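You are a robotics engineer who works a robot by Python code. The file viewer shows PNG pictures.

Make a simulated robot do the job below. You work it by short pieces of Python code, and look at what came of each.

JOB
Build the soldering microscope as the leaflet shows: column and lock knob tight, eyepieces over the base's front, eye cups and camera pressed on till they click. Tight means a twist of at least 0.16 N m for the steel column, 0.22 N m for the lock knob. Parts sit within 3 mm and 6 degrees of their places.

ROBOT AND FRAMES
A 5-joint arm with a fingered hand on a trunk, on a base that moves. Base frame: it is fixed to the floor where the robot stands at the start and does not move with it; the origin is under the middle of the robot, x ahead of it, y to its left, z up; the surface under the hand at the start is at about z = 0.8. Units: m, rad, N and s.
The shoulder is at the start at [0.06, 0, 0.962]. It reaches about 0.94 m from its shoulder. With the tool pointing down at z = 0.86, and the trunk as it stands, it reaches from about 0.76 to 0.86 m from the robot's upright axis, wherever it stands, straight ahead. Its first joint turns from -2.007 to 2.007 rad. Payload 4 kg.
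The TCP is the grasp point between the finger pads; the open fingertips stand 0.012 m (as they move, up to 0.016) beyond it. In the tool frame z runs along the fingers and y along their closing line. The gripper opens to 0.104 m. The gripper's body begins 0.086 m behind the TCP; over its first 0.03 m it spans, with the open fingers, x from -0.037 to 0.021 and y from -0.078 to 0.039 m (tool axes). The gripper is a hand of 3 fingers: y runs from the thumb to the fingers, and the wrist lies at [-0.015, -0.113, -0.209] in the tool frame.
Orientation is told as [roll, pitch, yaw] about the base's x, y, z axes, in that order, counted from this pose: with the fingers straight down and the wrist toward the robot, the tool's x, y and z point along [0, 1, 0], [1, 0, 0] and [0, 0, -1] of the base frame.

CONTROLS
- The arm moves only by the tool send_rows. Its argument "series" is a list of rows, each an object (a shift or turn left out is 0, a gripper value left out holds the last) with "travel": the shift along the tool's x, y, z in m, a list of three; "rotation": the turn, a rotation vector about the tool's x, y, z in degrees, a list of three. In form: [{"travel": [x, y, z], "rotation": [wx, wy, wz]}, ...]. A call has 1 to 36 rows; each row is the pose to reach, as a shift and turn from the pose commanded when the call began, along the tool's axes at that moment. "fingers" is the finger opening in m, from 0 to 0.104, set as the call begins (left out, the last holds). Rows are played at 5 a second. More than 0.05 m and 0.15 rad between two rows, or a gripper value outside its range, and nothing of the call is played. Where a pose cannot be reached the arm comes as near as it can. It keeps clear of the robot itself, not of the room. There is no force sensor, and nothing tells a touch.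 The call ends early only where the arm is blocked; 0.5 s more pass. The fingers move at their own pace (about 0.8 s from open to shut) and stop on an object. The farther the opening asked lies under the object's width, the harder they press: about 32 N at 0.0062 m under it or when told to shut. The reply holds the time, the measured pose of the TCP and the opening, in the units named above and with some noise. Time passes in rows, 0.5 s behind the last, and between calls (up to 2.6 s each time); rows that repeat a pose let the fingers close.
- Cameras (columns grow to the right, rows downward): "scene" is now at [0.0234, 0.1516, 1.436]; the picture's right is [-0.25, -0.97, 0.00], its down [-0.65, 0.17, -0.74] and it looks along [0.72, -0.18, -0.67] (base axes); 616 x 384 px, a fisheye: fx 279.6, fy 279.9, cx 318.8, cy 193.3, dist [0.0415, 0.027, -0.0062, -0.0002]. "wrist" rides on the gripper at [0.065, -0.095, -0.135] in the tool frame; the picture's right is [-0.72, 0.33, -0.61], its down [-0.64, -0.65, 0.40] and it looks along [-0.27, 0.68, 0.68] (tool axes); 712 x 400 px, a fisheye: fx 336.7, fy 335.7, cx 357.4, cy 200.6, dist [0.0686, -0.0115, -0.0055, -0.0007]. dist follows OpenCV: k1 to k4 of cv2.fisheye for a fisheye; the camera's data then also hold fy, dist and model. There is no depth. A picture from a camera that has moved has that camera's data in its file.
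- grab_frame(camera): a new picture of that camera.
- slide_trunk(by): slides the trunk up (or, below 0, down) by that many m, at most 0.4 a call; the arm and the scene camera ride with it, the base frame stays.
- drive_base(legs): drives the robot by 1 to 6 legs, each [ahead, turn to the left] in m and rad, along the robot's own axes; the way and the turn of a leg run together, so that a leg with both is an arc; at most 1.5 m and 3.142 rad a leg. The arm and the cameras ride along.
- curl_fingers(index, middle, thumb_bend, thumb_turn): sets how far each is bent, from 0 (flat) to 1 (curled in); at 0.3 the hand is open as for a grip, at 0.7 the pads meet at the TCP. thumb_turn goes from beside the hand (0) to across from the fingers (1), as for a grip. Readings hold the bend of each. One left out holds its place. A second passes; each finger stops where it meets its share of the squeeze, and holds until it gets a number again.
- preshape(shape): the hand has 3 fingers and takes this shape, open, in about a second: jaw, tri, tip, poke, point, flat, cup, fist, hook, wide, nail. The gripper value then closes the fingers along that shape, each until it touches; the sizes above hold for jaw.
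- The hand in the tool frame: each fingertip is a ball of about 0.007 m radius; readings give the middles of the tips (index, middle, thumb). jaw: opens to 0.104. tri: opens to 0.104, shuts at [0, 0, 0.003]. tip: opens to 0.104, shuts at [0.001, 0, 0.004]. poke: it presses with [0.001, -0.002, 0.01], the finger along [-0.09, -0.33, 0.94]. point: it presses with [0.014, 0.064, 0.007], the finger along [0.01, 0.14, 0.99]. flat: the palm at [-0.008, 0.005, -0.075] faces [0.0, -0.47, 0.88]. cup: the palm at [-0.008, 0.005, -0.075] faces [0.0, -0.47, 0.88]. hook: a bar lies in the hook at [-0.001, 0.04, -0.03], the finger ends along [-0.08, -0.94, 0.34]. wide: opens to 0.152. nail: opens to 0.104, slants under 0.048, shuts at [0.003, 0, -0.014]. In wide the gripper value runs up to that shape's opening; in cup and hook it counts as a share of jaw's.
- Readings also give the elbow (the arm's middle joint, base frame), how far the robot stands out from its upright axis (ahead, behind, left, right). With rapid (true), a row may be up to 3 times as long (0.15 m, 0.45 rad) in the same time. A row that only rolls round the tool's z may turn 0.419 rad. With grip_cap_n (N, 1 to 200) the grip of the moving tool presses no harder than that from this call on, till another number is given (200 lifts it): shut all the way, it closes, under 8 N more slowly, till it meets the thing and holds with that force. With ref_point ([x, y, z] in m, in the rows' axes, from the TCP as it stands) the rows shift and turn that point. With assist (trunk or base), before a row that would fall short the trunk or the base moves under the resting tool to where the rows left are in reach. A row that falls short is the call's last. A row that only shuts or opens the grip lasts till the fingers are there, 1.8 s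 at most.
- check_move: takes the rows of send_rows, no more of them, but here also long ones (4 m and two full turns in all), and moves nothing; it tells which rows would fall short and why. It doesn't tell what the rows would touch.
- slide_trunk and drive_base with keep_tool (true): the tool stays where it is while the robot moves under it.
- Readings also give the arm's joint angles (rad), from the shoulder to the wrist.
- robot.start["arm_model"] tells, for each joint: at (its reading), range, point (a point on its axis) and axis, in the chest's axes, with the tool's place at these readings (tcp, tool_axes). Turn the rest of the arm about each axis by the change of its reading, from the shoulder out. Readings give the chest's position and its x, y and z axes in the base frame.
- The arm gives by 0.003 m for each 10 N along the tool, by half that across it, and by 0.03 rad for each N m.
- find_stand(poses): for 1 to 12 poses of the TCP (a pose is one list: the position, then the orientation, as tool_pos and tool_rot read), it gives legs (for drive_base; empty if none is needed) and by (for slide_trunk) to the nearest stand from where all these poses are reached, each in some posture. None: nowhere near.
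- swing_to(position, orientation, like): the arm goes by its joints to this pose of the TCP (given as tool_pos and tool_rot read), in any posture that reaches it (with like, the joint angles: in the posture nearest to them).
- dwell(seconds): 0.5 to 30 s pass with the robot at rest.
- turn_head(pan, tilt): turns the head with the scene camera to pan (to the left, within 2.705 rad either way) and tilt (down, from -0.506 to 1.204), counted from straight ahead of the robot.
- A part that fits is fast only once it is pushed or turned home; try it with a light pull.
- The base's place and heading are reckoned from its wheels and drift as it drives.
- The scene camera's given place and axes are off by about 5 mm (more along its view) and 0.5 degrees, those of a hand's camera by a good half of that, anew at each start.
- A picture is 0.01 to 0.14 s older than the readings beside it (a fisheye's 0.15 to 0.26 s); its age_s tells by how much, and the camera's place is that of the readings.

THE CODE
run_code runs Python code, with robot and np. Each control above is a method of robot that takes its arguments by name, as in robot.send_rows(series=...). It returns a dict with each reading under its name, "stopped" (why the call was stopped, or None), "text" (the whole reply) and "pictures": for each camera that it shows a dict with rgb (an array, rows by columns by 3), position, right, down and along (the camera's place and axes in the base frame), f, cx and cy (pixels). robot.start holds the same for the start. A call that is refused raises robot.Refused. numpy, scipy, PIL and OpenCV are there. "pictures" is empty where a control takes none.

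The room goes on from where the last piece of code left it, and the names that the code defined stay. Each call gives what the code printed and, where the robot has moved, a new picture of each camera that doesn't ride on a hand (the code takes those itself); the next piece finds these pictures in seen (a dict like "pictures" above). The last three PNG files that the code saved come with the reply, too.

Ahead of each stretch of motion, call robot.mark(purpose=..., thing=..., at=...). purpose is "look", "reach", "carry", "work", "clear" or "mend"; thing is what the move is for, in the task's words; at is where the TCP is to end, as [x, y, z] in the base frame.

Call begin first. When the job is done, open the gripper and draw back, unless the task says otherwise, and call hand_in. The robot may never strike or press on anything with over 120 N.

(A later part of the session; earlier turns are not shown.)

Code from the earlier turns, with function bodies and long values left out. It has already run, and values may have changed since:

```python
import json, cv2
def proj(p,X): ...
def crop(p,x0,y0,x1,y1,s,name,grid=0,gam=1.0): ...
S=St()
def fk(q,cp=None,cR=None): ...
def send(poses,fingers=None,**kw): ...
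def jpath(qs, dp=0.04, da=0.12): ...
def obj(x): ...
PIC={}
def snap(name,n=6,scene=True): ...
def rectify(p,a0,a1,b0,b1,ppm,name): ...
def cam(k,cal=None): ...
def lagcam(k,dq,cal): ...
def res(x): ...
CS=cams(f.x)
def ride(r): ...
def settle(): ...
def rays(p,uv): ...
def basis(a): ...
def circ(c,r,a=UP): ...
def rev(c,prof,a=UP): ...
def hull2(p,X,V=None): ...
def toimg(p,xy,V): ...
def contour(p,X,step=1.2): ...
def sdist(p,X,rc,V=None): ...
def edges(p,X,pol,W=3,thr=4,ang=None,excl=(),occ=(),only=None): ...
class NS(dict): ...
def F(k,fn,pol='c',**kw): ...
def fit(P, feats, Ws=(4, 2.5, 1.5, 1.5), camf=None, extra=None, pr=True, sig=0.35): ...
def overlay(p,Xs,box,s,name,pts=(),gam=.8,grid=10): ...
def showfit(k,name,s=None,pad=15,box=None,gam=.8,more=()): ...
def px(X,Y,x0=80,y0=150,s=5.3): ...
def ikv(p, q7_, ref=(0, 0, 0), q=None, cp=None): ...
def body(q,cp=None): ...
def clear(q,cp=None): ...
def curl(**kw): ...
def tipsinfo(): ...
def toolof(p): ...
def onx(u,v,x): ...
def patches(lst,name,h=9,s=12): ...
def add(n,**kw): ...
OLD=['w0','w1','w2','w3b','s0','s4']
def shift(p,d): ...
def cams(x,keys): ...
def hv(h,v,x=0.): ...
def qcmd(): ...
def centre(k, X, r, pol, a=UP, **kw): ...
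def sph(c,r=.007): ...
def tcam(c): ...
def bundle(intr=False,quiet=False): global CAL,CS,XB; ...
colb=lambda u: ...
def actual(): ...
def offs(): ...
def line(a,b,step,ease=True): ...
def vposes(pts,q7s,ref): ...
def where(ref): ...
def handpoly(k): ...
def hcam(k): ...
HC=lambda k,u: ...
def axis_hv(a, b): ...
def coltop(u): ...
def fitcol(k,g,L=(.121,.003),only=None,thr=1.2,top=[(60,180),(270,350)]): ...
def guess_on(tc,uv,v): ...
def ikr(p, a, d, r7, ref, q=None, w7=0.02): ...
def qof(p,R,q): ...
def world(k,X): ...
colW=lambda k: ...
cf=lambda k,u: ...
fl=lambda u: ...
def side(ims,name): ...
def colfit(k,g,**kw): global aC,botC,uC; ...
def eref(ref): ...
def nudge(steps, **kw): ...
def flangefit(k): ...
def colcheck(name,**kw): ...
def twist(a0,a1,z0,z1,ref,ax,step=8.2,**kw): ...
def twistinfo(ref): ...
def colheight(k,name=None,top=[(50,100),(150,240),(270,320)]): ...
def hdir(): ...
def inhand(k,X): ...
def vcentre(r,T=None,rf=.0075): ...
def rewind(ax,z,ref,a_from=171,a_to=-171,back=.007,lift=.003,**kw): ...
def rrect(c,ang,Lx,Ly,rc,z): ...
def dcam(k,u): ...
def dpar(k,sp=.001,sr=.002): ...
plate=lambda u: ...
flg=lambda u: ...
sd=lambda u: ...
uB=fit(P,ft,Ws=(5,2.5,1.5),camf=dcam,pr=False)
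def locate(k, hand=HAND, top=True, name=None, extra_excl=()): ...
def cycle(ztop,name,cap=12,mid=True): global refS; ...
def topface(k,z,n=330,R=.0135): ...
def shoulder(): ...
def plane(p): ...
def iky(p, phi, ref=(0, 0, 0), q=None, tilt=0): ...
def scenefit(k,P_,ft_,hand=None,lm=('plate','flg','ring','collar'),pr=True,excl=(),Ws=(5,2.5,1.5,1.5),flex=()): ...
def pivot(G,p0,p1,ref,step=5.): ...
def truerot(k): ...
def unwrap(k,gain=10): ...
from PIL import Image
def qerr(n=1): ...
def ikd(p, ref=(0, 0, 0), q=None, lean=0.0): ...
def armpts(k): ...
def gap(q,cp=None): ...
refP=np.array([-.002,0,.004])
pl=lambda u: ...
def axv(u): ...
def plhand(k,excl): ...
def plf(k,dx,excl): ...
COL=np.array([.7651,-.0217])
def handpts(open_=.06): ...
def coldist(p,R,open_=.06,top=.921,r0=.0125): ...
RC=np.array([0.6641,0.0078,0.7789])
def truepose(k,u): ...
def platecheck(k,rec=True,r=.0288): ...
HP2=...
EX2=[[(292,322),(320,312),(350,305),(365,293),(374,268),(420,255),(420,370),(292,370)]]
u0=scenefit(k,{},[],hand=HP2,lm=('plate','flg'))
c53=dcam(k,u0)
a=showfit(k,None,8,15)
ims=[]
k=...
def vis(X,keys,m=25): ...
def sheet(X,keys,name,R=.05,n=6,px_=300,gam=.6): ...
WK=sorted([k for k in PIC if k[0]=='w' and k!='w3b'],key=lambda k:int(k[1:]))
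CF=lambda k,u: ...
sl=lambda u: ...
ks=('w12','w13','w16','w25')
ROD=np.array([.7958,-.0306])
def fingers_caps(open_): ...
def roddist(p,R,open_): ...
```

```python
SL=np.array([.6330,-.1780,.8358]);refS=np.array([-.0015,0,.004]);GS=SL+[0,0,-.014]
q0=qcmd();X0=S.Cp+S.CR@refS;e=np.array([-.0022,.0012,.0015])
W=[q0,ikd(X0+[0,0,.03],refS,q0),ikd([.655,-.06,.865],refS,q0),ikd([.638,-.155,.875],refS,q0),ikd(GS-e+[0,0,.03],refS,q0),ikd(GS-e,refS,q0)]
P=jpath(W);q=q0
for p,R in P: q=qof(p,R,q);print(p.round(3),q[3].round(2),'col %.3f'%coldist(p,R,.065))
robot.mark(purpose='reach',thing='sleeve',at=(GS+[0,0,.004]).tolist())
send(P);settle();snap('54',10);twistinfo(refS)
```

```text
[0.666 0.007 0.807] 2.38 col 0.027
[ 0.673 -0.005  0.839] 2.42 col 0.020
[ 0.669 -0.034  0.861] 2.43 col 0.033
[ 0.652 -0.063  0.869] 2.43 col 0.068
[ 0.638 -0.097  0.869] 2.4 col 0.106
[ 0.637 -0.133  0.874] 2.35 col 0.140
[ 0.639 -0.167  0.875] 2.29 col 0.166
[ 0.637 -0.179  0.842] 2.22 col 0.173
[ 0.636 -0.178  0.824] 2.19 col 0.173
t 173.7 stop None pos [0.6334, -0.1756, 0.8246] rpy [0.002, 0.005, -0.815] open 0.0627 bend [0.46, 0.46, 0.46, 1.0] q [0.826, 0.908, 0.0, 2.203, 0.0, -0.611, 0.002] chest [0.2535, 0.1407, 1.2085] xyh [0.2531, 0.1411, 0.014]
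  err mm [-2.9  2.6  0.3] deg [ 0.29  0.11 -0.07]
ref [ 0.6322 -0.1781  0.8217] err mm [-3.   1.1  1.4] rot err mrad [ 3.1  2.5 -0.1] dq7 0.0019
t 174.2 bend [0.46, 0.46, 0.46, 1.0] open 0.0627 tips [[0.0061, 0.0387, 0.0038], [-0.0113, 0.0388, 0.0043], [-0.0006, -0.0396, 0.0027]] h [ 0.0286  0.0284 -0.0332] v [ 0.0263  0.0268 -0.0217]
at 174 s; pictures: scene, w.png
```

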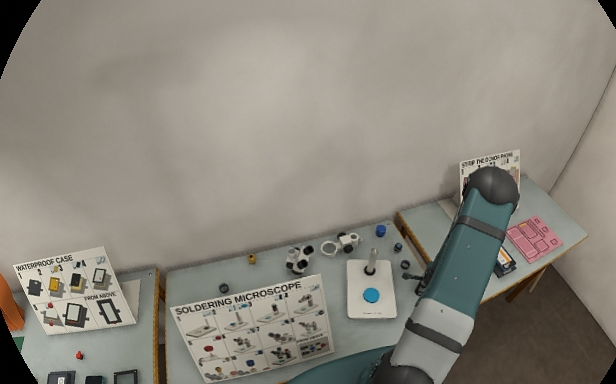

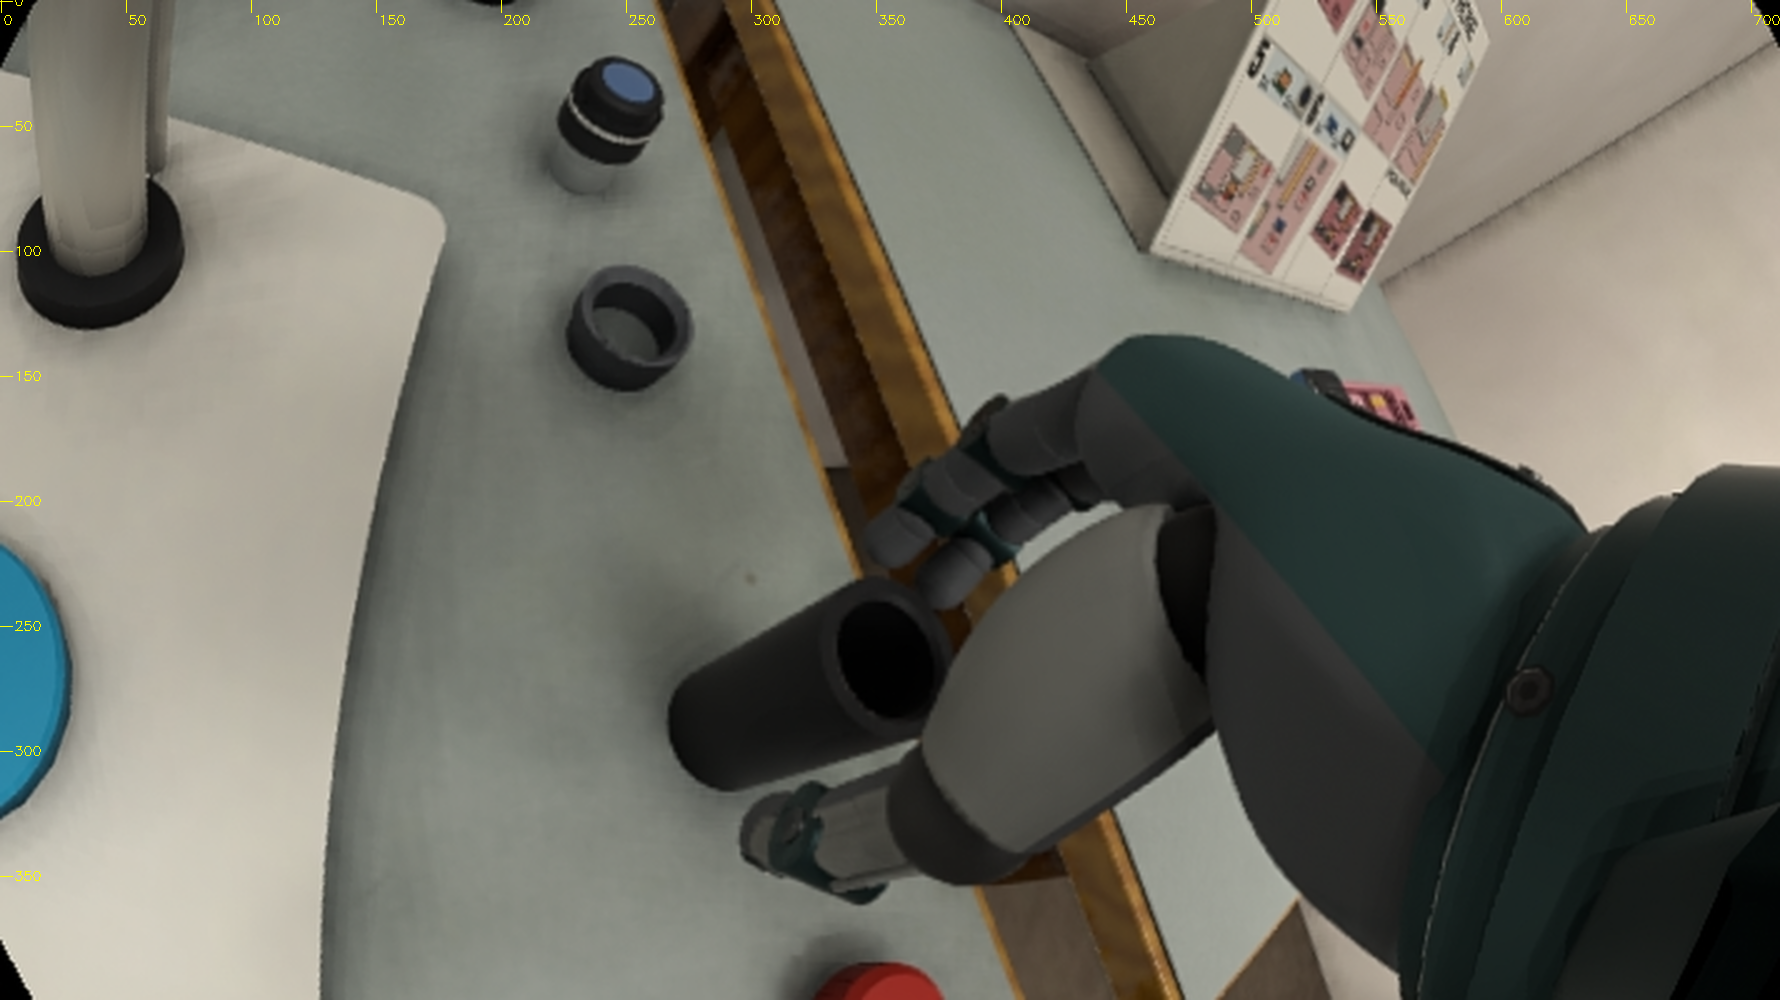

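```python
TH=[(292,322),(320,310),(352,303),(365,293),(372,272),(384,252),(420,250),(420,370),(292,370)]
FI=[(340,228),(358,229),(366,236),(382,246),(400,230),(380,190),(340,205)]
def slhand(k,g=(-.0015,0,-.010),excl=(TH,FI),R=.0179,name='a.png',free_r=False):
    ft=[F(k,lambda u:rev([u.x,u.y,u.z],[(0,u.R),(.0755,u.R)],axv(u)),'d',thr=3,excl=excl),F(k,lambda u:circ([u.x,u.y,u.z],u.ri,axv(u)),'d',thr=1.5,W=2,excl=excl,ang=(100,230))]
    h=fit(dict(x=(g[0],.003),y=(g[1],.003),z=(g[2],.003),a=(0,.05),b=(0,.05),R=(R,.0001),ri=(.0143,.0005)),ft,camf=HC);showfit(k,name,9,12,gam=.6);return h
h=slhand('w54')
p,R=toolof(PIC['w54']);print(p+R@[h.x,h.y,h.z],R@axv(h))
```

```text
x=-0.0003(0.4)  y=0.0005(0.6)  z=-0.0107(0.8)  a=0.0002(2.5)  b=0.0044(3.7)  R=0.0179(0.1)  ri=0.0142(0.2)
  fit: w54:191/0.10 w54:45/0.16
[ 0.6335 -0.1777  0.8364] [ 0.0007  0.0001 -1.    ]
at 174 s; pictures: a.png
```

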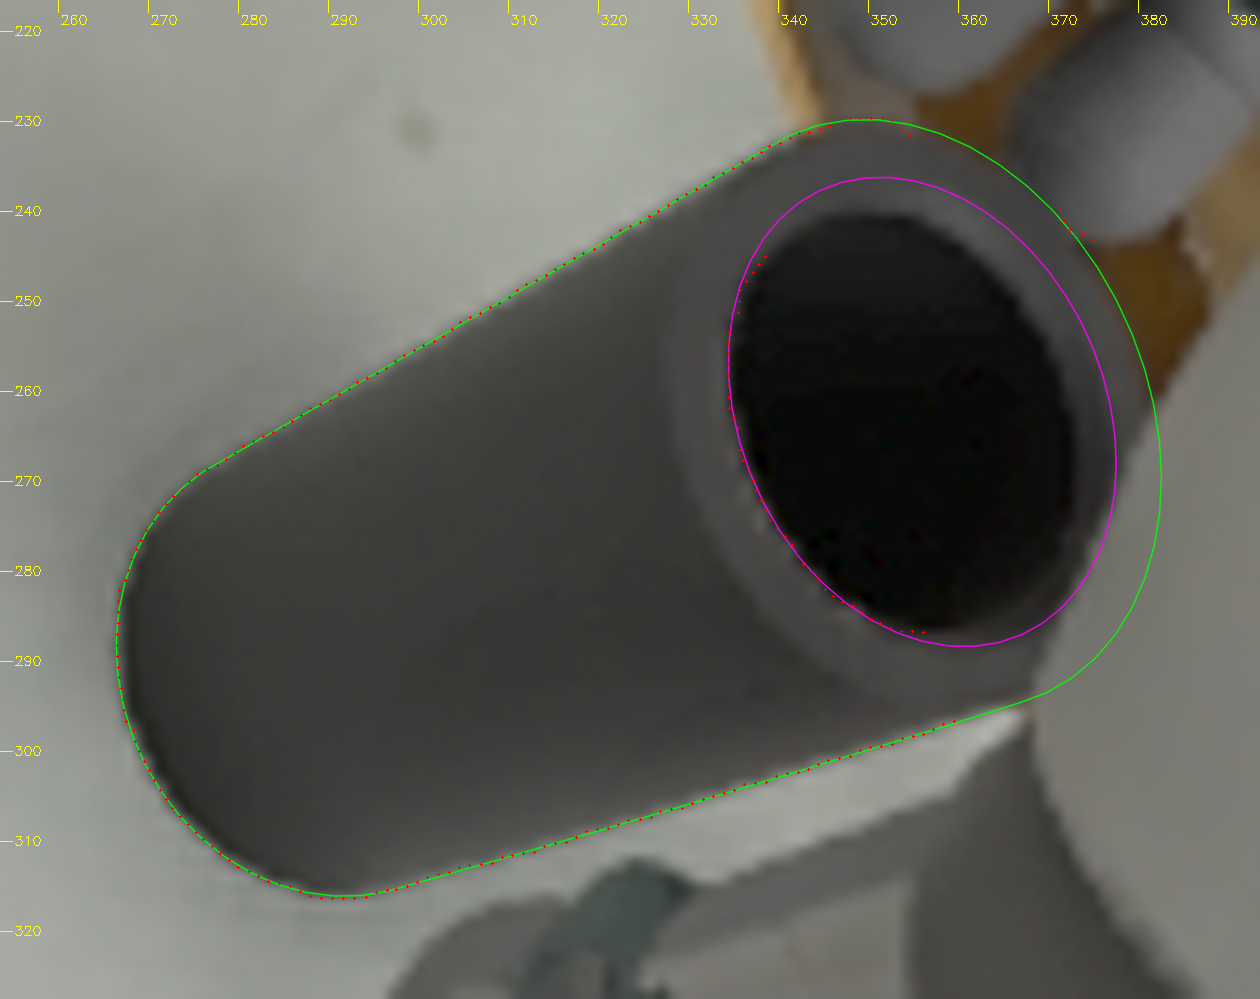

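```python
nudge([S.CR@[.0016,.0005,0]],fingers=.01,grip_cap_n=8);tipsinfo()
snap('55',6,False);h=slhand('w55',(-.002,0,-.011))
```

```text
t 174.9 stop None pos [0.6354, -0.1766, 0.8256] rpy [0.001, 0.004, -0.814] open 0.034 bend [0.58, 0.58, 0.52, 1.0] q [0.822, 0.908, 0.0, 2.203, 0.0, -0.611, 0.003] chest [0.2536, 0.1407, 1.2085] xyh [0.2531, 0.1411, 0.014]
  err mm [-2.4  0.8  1.3] deg [ 0.21  0.12 -0.21]
t 174.9 bend [0.58, 0.58, 0.52, 1.0] open 0.034 tips [[0.0059, 0.0227, 0.0048], [-0.0109, 0.0234, 0.0045], [0.0002, -0.026, 0.0026]] h [ 0.0152  0.016  -0.0223] v [ 0.0175  0.0177 -0.0136]
x=-0.0017(0.4)  y=0.0015(0.6)  z=-0.0090(0.7)  a=0.0029(2.5)  b=-0.0048(3.8)  R=0.0179(0.1)  ri=0.0144(0.2)
  fit: w55:175/0.10 w55:44/0.30
at 175 s; pictures: scene, w.png, a.png
```

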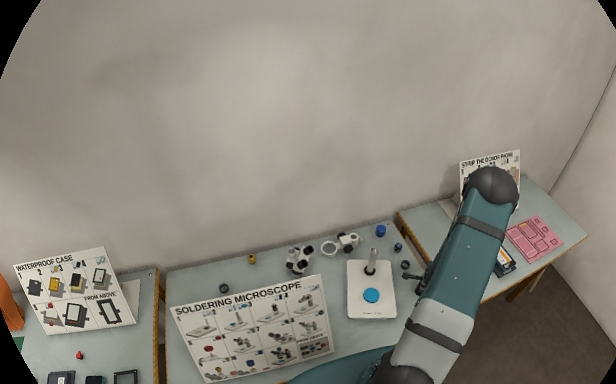

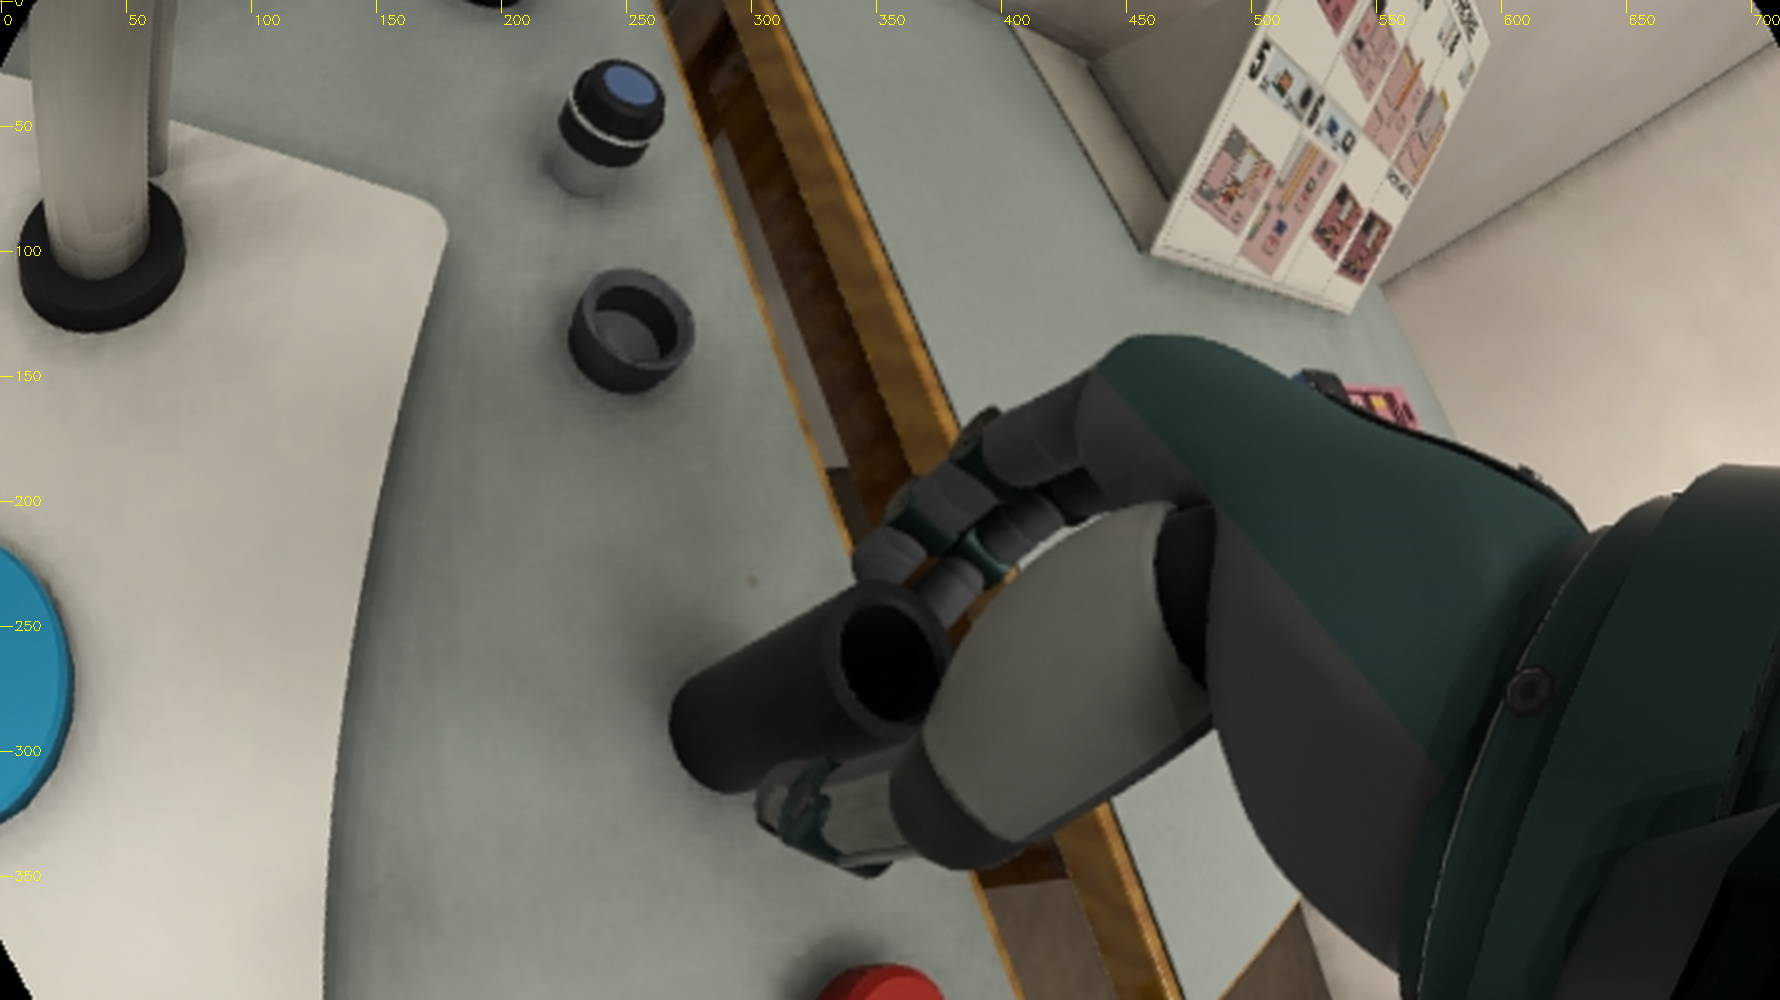

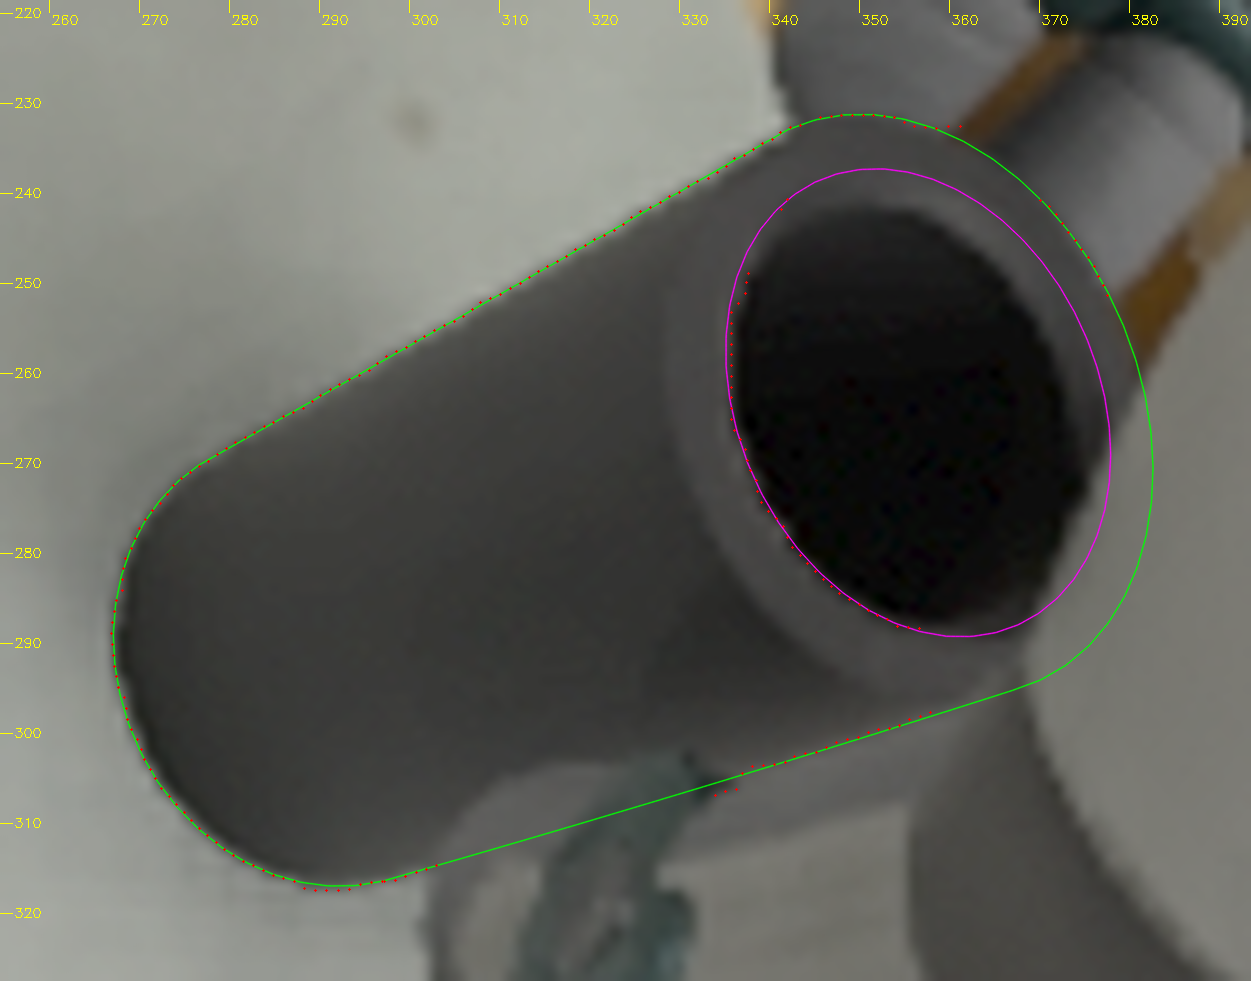

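```python
refB=np.array([-.0017,0,.0658])  # middle of the sleeve's lower end
robot.mark(purpose='carry',thing='sleeve',at=[COL[0],COL[1],.853])
q0=qcmd();X0=S.Cp+S.CR@refB;e=np.array([-.002,-.0005,.0015])
W=[ikd(X0+[0,0,.004],refB,q0),ikd(X0+[0,0,.05],refB,q0),ikd([.69,-.125,.91],refB,q0),ikd([.745,-.05,.945],refB,q0),ikd(np.r_[COL,.927]-e,refB,q0)]
P=[(S.Cp,S.CR),fk(W[0])]+jpath(W)
for p,R in P: print((p+R@refB).round(3))
send(P);settle();snap('56',12);twistinfo(refB)
```

```text
[ 0.637 -0.179  0.758]
[ 0.637 -0.179  0.762]
[ 0.636 -0.178  0.78 ]
[ 0.638 -0.179  0.816]
[ 0.65  -0.174  0.849]
[ 0.665 -0.159  0.877]
[ 0.682 -0.138  0.9  ]
[ 0.699 -0.112  0.918]
[ 0.717 -0.085  0.932]
[ 0.738 -0.058  0.943]
[ 0.759 -0.032  0.937]
[ 0.767 -0.021  0.925]
t 177.8 stop None pos [0.7649, -0.0193, 0.99] rpy [0.0, 0.003, -0.371] open 0.0265 bend [0.6, 0.6, 0.59, 1.0] q [0.384, 0.431, 0.0, 2.253, 0.0, -0.187, 0.002] chest [0.2535, 0.1408, 1.2085] xyh [0.2531, 0.1411, 0.014]
  err mm [-2.8  0.3 -1.3] deg [0.06 0.16 0.07]
ref [ 0.7638 -0.0217  0.9251] err mm [-3.3 -0.5 -0.4] rot err mrad [0.  2.1 0.3] dq7 0.0022
t 178.3 bend [0.6, 0.6, 0.59, 1.0] open 0.0265 tips [[0.006, 0.0198, 0.0042], [-0.0119, 0.02, 0.0042], [-0.0003, -0.0237, 0.003]] h [ 0.0133  0.0134 -0.0207] v [ 0.0153  0.0154 -0.0119]
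at 178 s; pictures: scene, w.png
```

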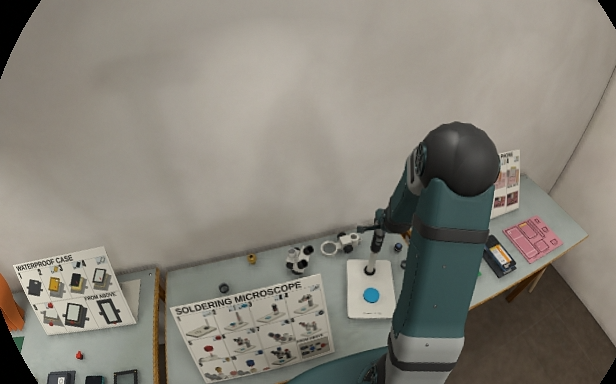

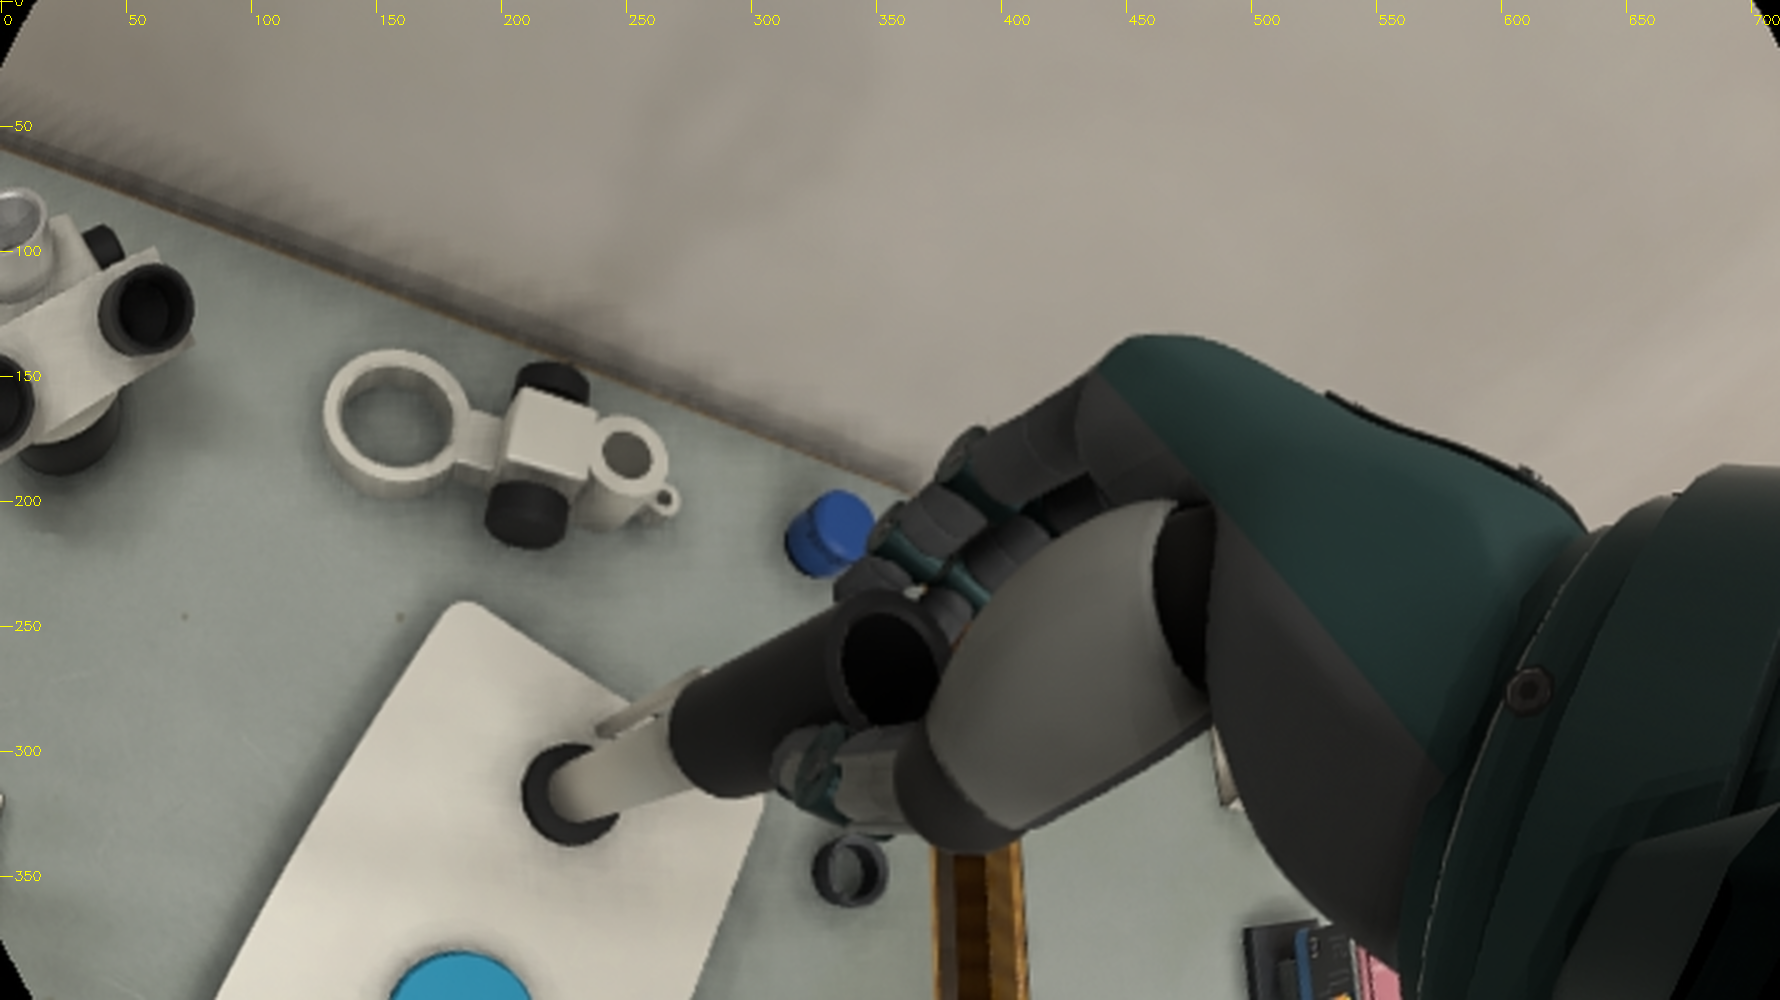

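```python
HS=[(264,290),(285,262),(330,232),(350,205),(385,165),(440,128),(712,128),(712,400),(440,400),(385,348),(330,335),(300,322),(275,320)]
TH2=[(305,312),(312,292),(335,286),(368,286),(372,268),(384,250),(420,250),(420,370),(305,370)]
FI2=[(332,238),(358,232),(372,240),(386,252),(400,230),(380,190),(335,205)]
def sleevecheck(k):
    u=scenefit(k,{},[],hand=HS,lm=('plate','flg','ring','collar'));showfit(k,'b.png');p,R=truepose(k,u)
    ft=[F(k,lambda u:rev([u.x,u.y,u.z],[(0,u.R),(.0755,u.R)],axv(u)),'d',thr=3,excl=(TH2,FI2)),F(k,lambda u:circ([u.x,u.y,u.z],u.ri,axv(u)),'d',thr=1.5,W=2,excl=(TH2,FI2),ang=(100,230))]
    h=fit(dict(x=(-.002,.002),y=(-.0018,.0005),z=(-.0095,.0015),a=(0,.05),b=(0,.05),R=(.0179,.0001),ri=(.0143,.0003)),ft,camf=HC);showfit(k,'a.png',9,12,gam=.6)
    b=np.array([h.x,h.y,h.z])+.0755*axv(h);B=p+R@b;print('lower end in hand',b.round(4),'off axis mm',((B[:2]-[uB.x,uB.y])*1000).round(2),'z',B[2].round(4),'axis',(R@axv(h)).round(3));return b,B,h
b,B,h=sleevecheck('w56')
```

```text
w56x=0.0002(0.4)  w56y=0.0007(0.4)  w56z=0.0003(0.3)  w56a=0.0009(1.2)  w56b=-0.0006(1.2)  w56c=-0.0007(0.5)
  fit: w56:281/0.05 w56:75/0.13 w56:120/0.09 w56:51/0.14
x=-0.0024(0.3)  y=-0.0016(0.4)  z=-0.0103(0.5)  a=0.0096(2.3)  b=0.0124(3.1)  R=0.0179(0.1)  ri=0.0140(0.2)
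  fit: w56:160/0.12 w56:36/0.26
lower end in hand [-0.0017 -0.0007  0.0652] off axis mm [-1.64  0.97] z 0.926 axis [ 0.014  0.005 -1.   ]
at 178 s; pictures: b.png, a.png
```

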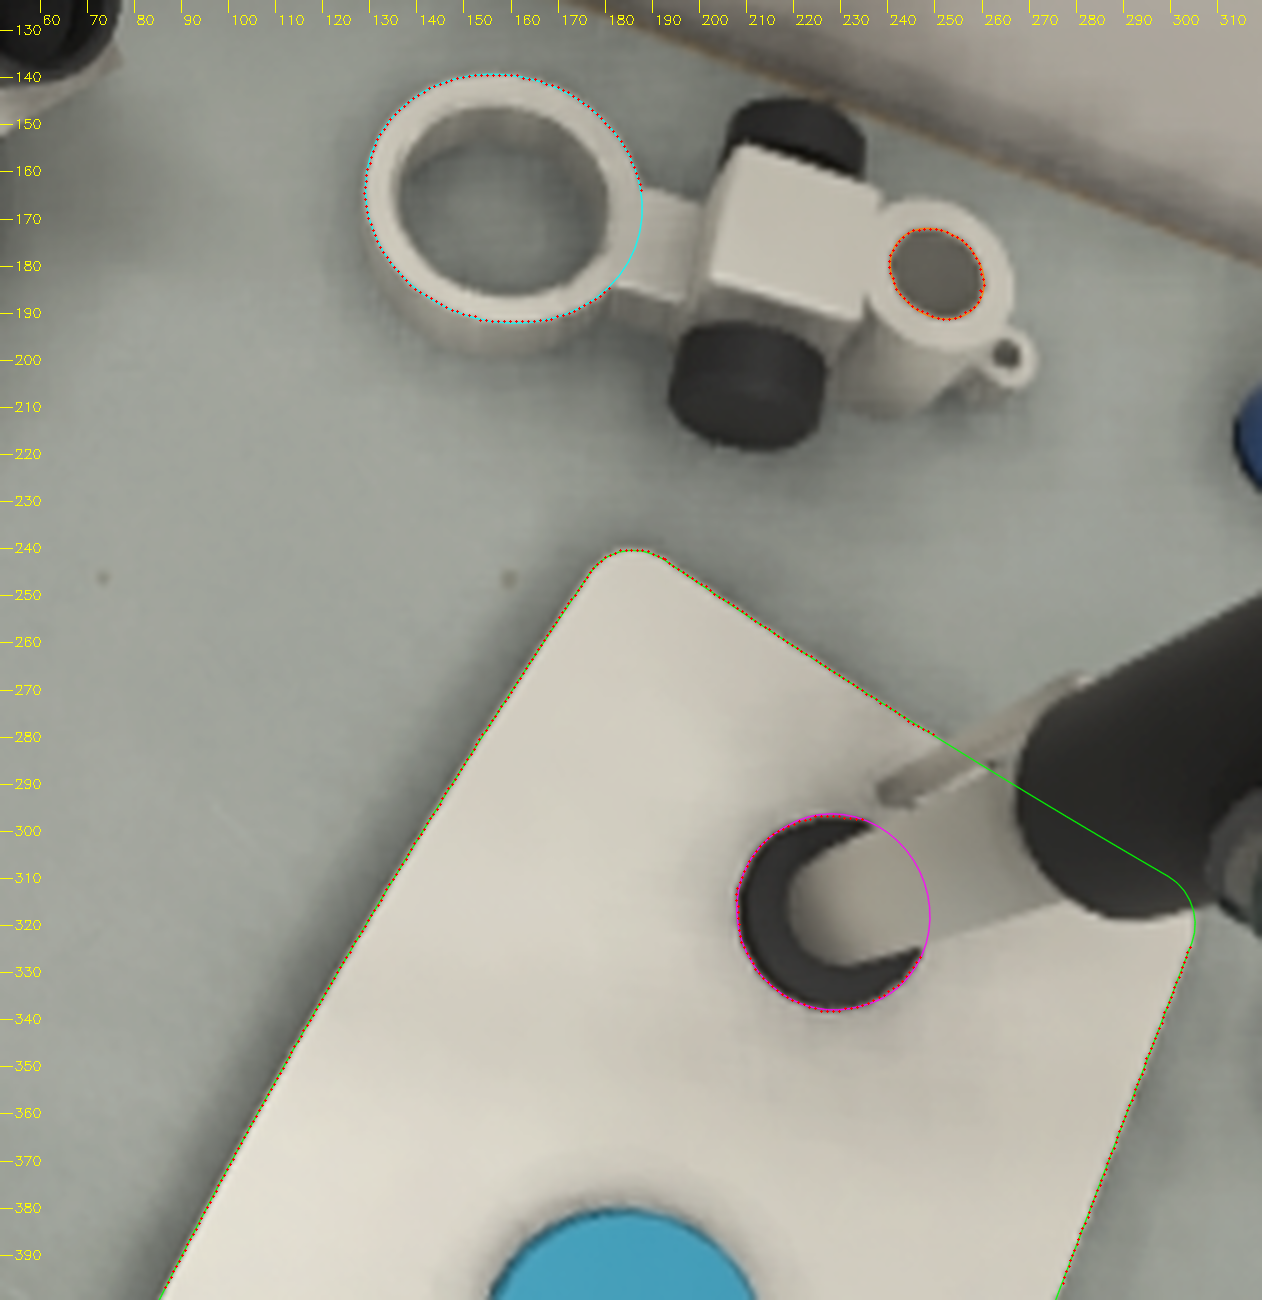

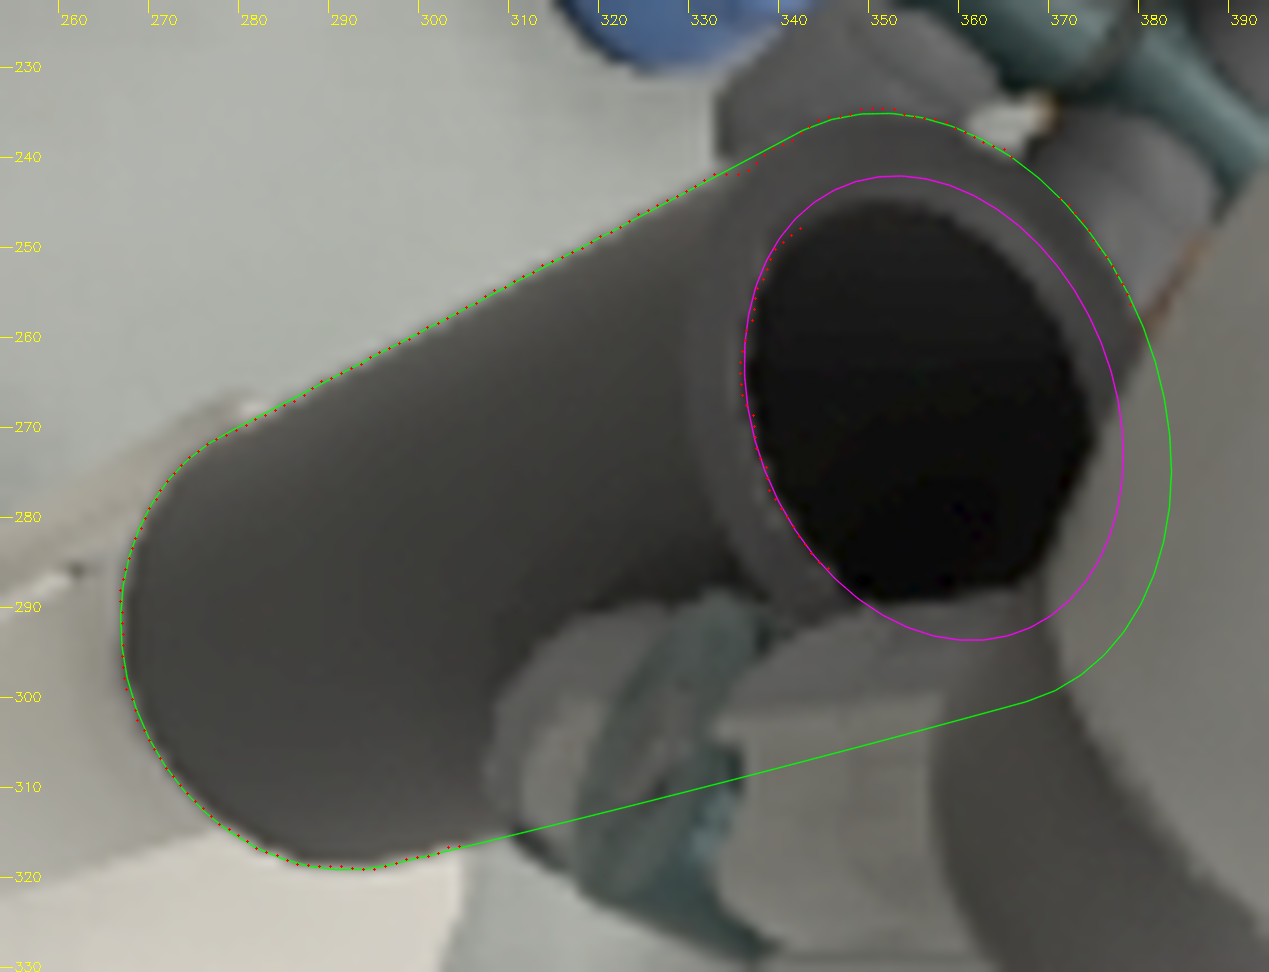

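```python
c_=np.array([.0011,-.001,0])
nudge([c_+[0,0,-z] for z in(.006,.014,.021,.028,.036,.046)],ref=refB);twistinfo(refB);snap('57',6,False)
```

```text
t 179.8 stop None pos [0.7674, -0.0202, 0.9449] rpy [0.002, 0.003, -0.374] open 0.0265 bend [0.6, 0.6, 0.59, 1.0] q [0.384, 0.565, 0.0, 2.231, 0.0, -0.297, 0.002] chest [0.2538, 0.1408, 1.2085] xyh [0.2531, 0.1411, 0.014]
  err mm [-1.4  0.4 -0.4] deg [ 0.17  0.12 -0.03]
ref [ 0.7657 -0.0218  0.8799] err mm [-2.5  0.4  0.4] rot err mrad [4.  5.3 0.8] dq7 0.0022
t 179.8 bend [0.6, 0.6, 0.59, 1.0] open 0.0265 tips [[0.006, 0.0198, 0.0042], [-0.0119, 0.02, 0.0042], [-0.0003, -0.0237, 0.003]] h [ 0.0133  0.0134 -0.0207] v [ 0.0153  0.0154 -0.0119]
at 180 s; pictures: scene, w.png
```

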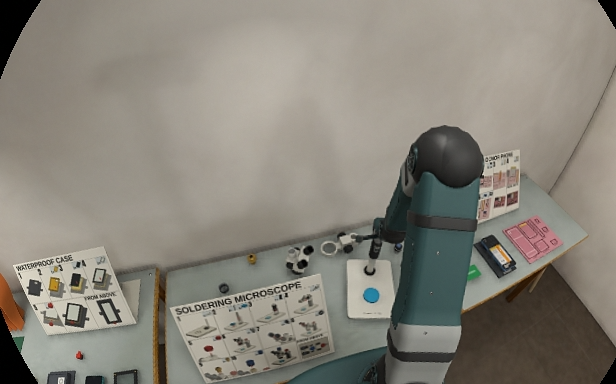

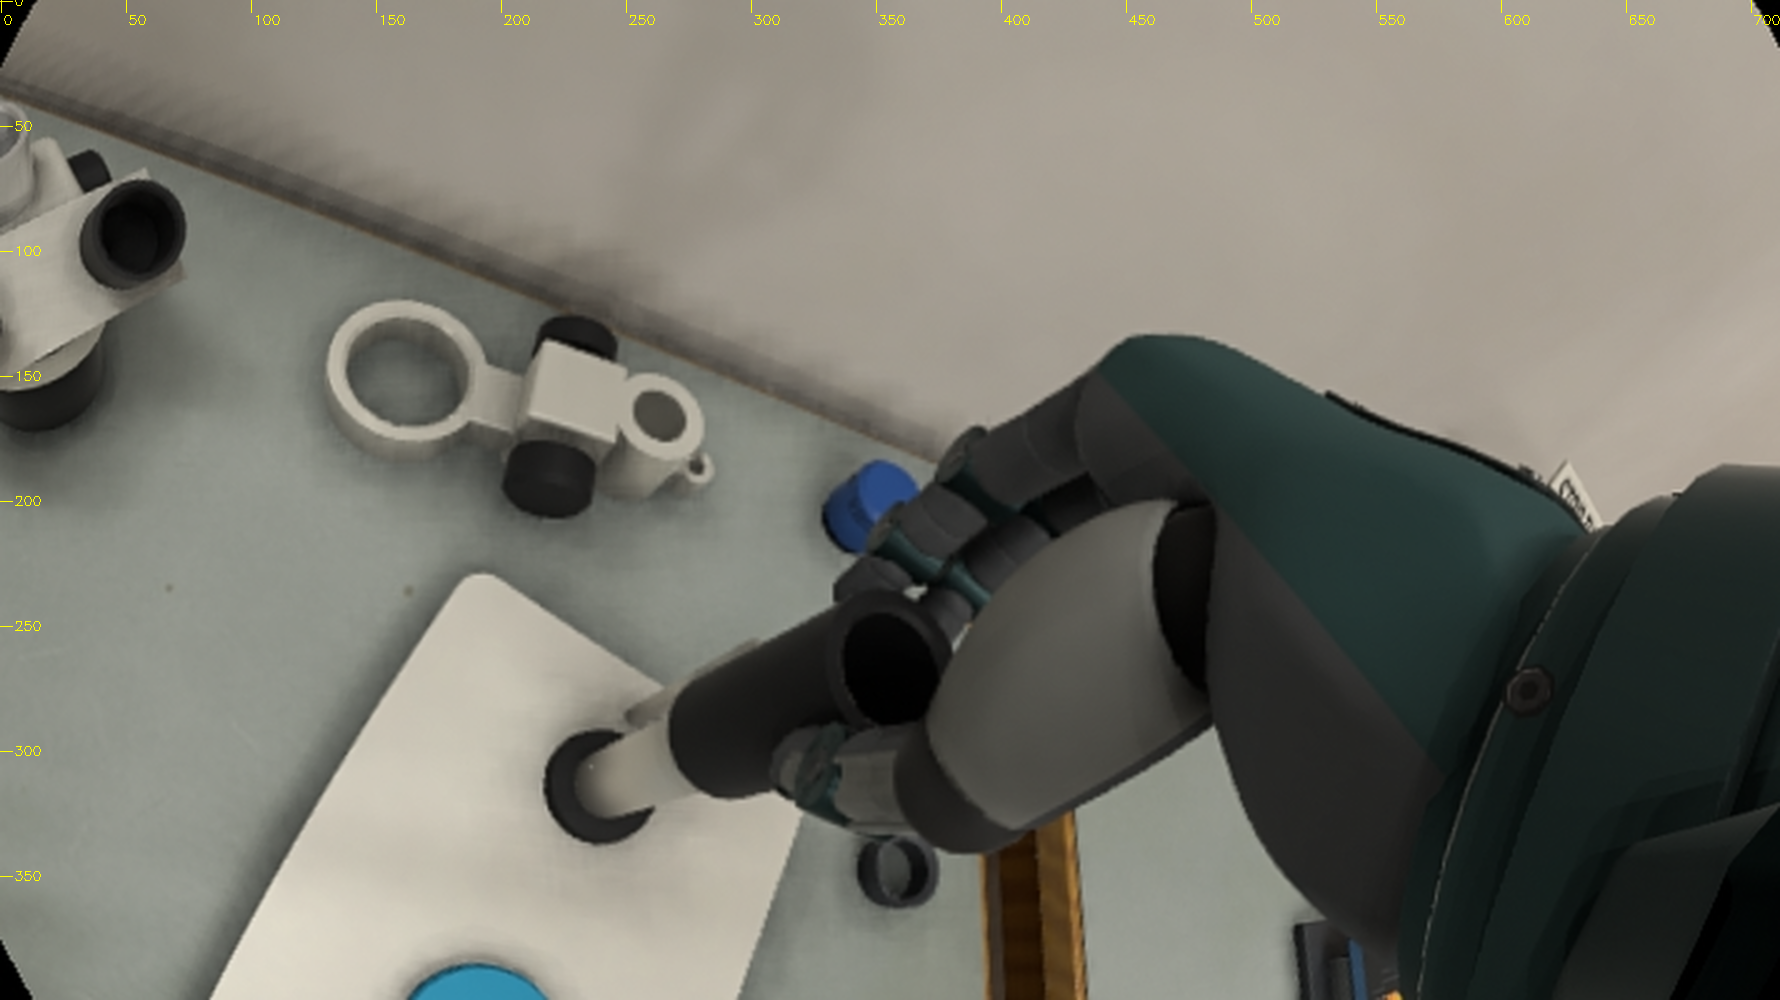

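```python
refG=np.array([-.0023,-.0014,.004]);G0=S.Cp+S.CR@refG;print(G0)
q=qcmd();P=[];ax=np.array([.7668,-.0220])
for z,ph in[(.932,0),(.922,-3),(.914,-8),(.908,-14),(.904,-20),(.901,-25.5),(.899,-30.5),(.897,-35),(.895,-39),(.890,-42),(.880,-43),(.868,-43),(.857,-43),(.851,-43),(.8485,-43)]:
    q=iky(np.r_[ax,z],np.radians(ph),refG,q);P.append(fk(q));print(z,ph,round(roddist(*P[-1],.03),4))
send(P,grip_cap_n=4);twistinfo(refG);settle();snap('58',8)
```

```text
[ 0.7667 -0.0222  0.9413]
0.932 0 0.0443
0.922 -3 0.0346
0.914 -8 0.0269
0.908 -14 0.0215
0.904 -20 0.0182
0.901 -25.5 0.016
0.899 -30.5 0.015
0.897 -35 0.0142
0.895 -39 0.0137
0.89 -42 0.0106
0.88 -43 0.0047
0.868 -43 0.0036
0.857 -43 0.0036
0.851 -43 0.0036
0.8485 -43 0.0036
t 183.1 stop None pos [0.7657, -0.0228, 0.853] rpy [0.64, 0.003, -1.099] open 0.029 bend [0.6, 0.59, 0.58, 1.0] q [0.438, 0.976, 0.0, 2.26, 0.0, -0.967, 0.894] chest [0.2537, 0.1411, 1.2085] xyh [0.2531, 0.1411, 0.014]
  err mm [-1.2  0.7 -0.1] deg [ 0.11  0.16 -0.11]
ref [ 0.7654 -0.0228  0.8491] err mm [-1.4 -0.8  0.6] rot err mrad [ 0.4  2.  -1. ] dq7 0.0018
t 183.1 bend [0.6, 0.59, 0.58, 1.0] open 0.029 tips [[0.006, 0.0198, 0.0042], [-0.0116, 0.0212, 0.0044], [-0.0002, -0.0246, 0.0023]] h [ 0.0133  0.0143 -0.021 ] v [ 0.0153  0.0163 -0.013 ]
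at 184 s; pictures: scene, w.png
```

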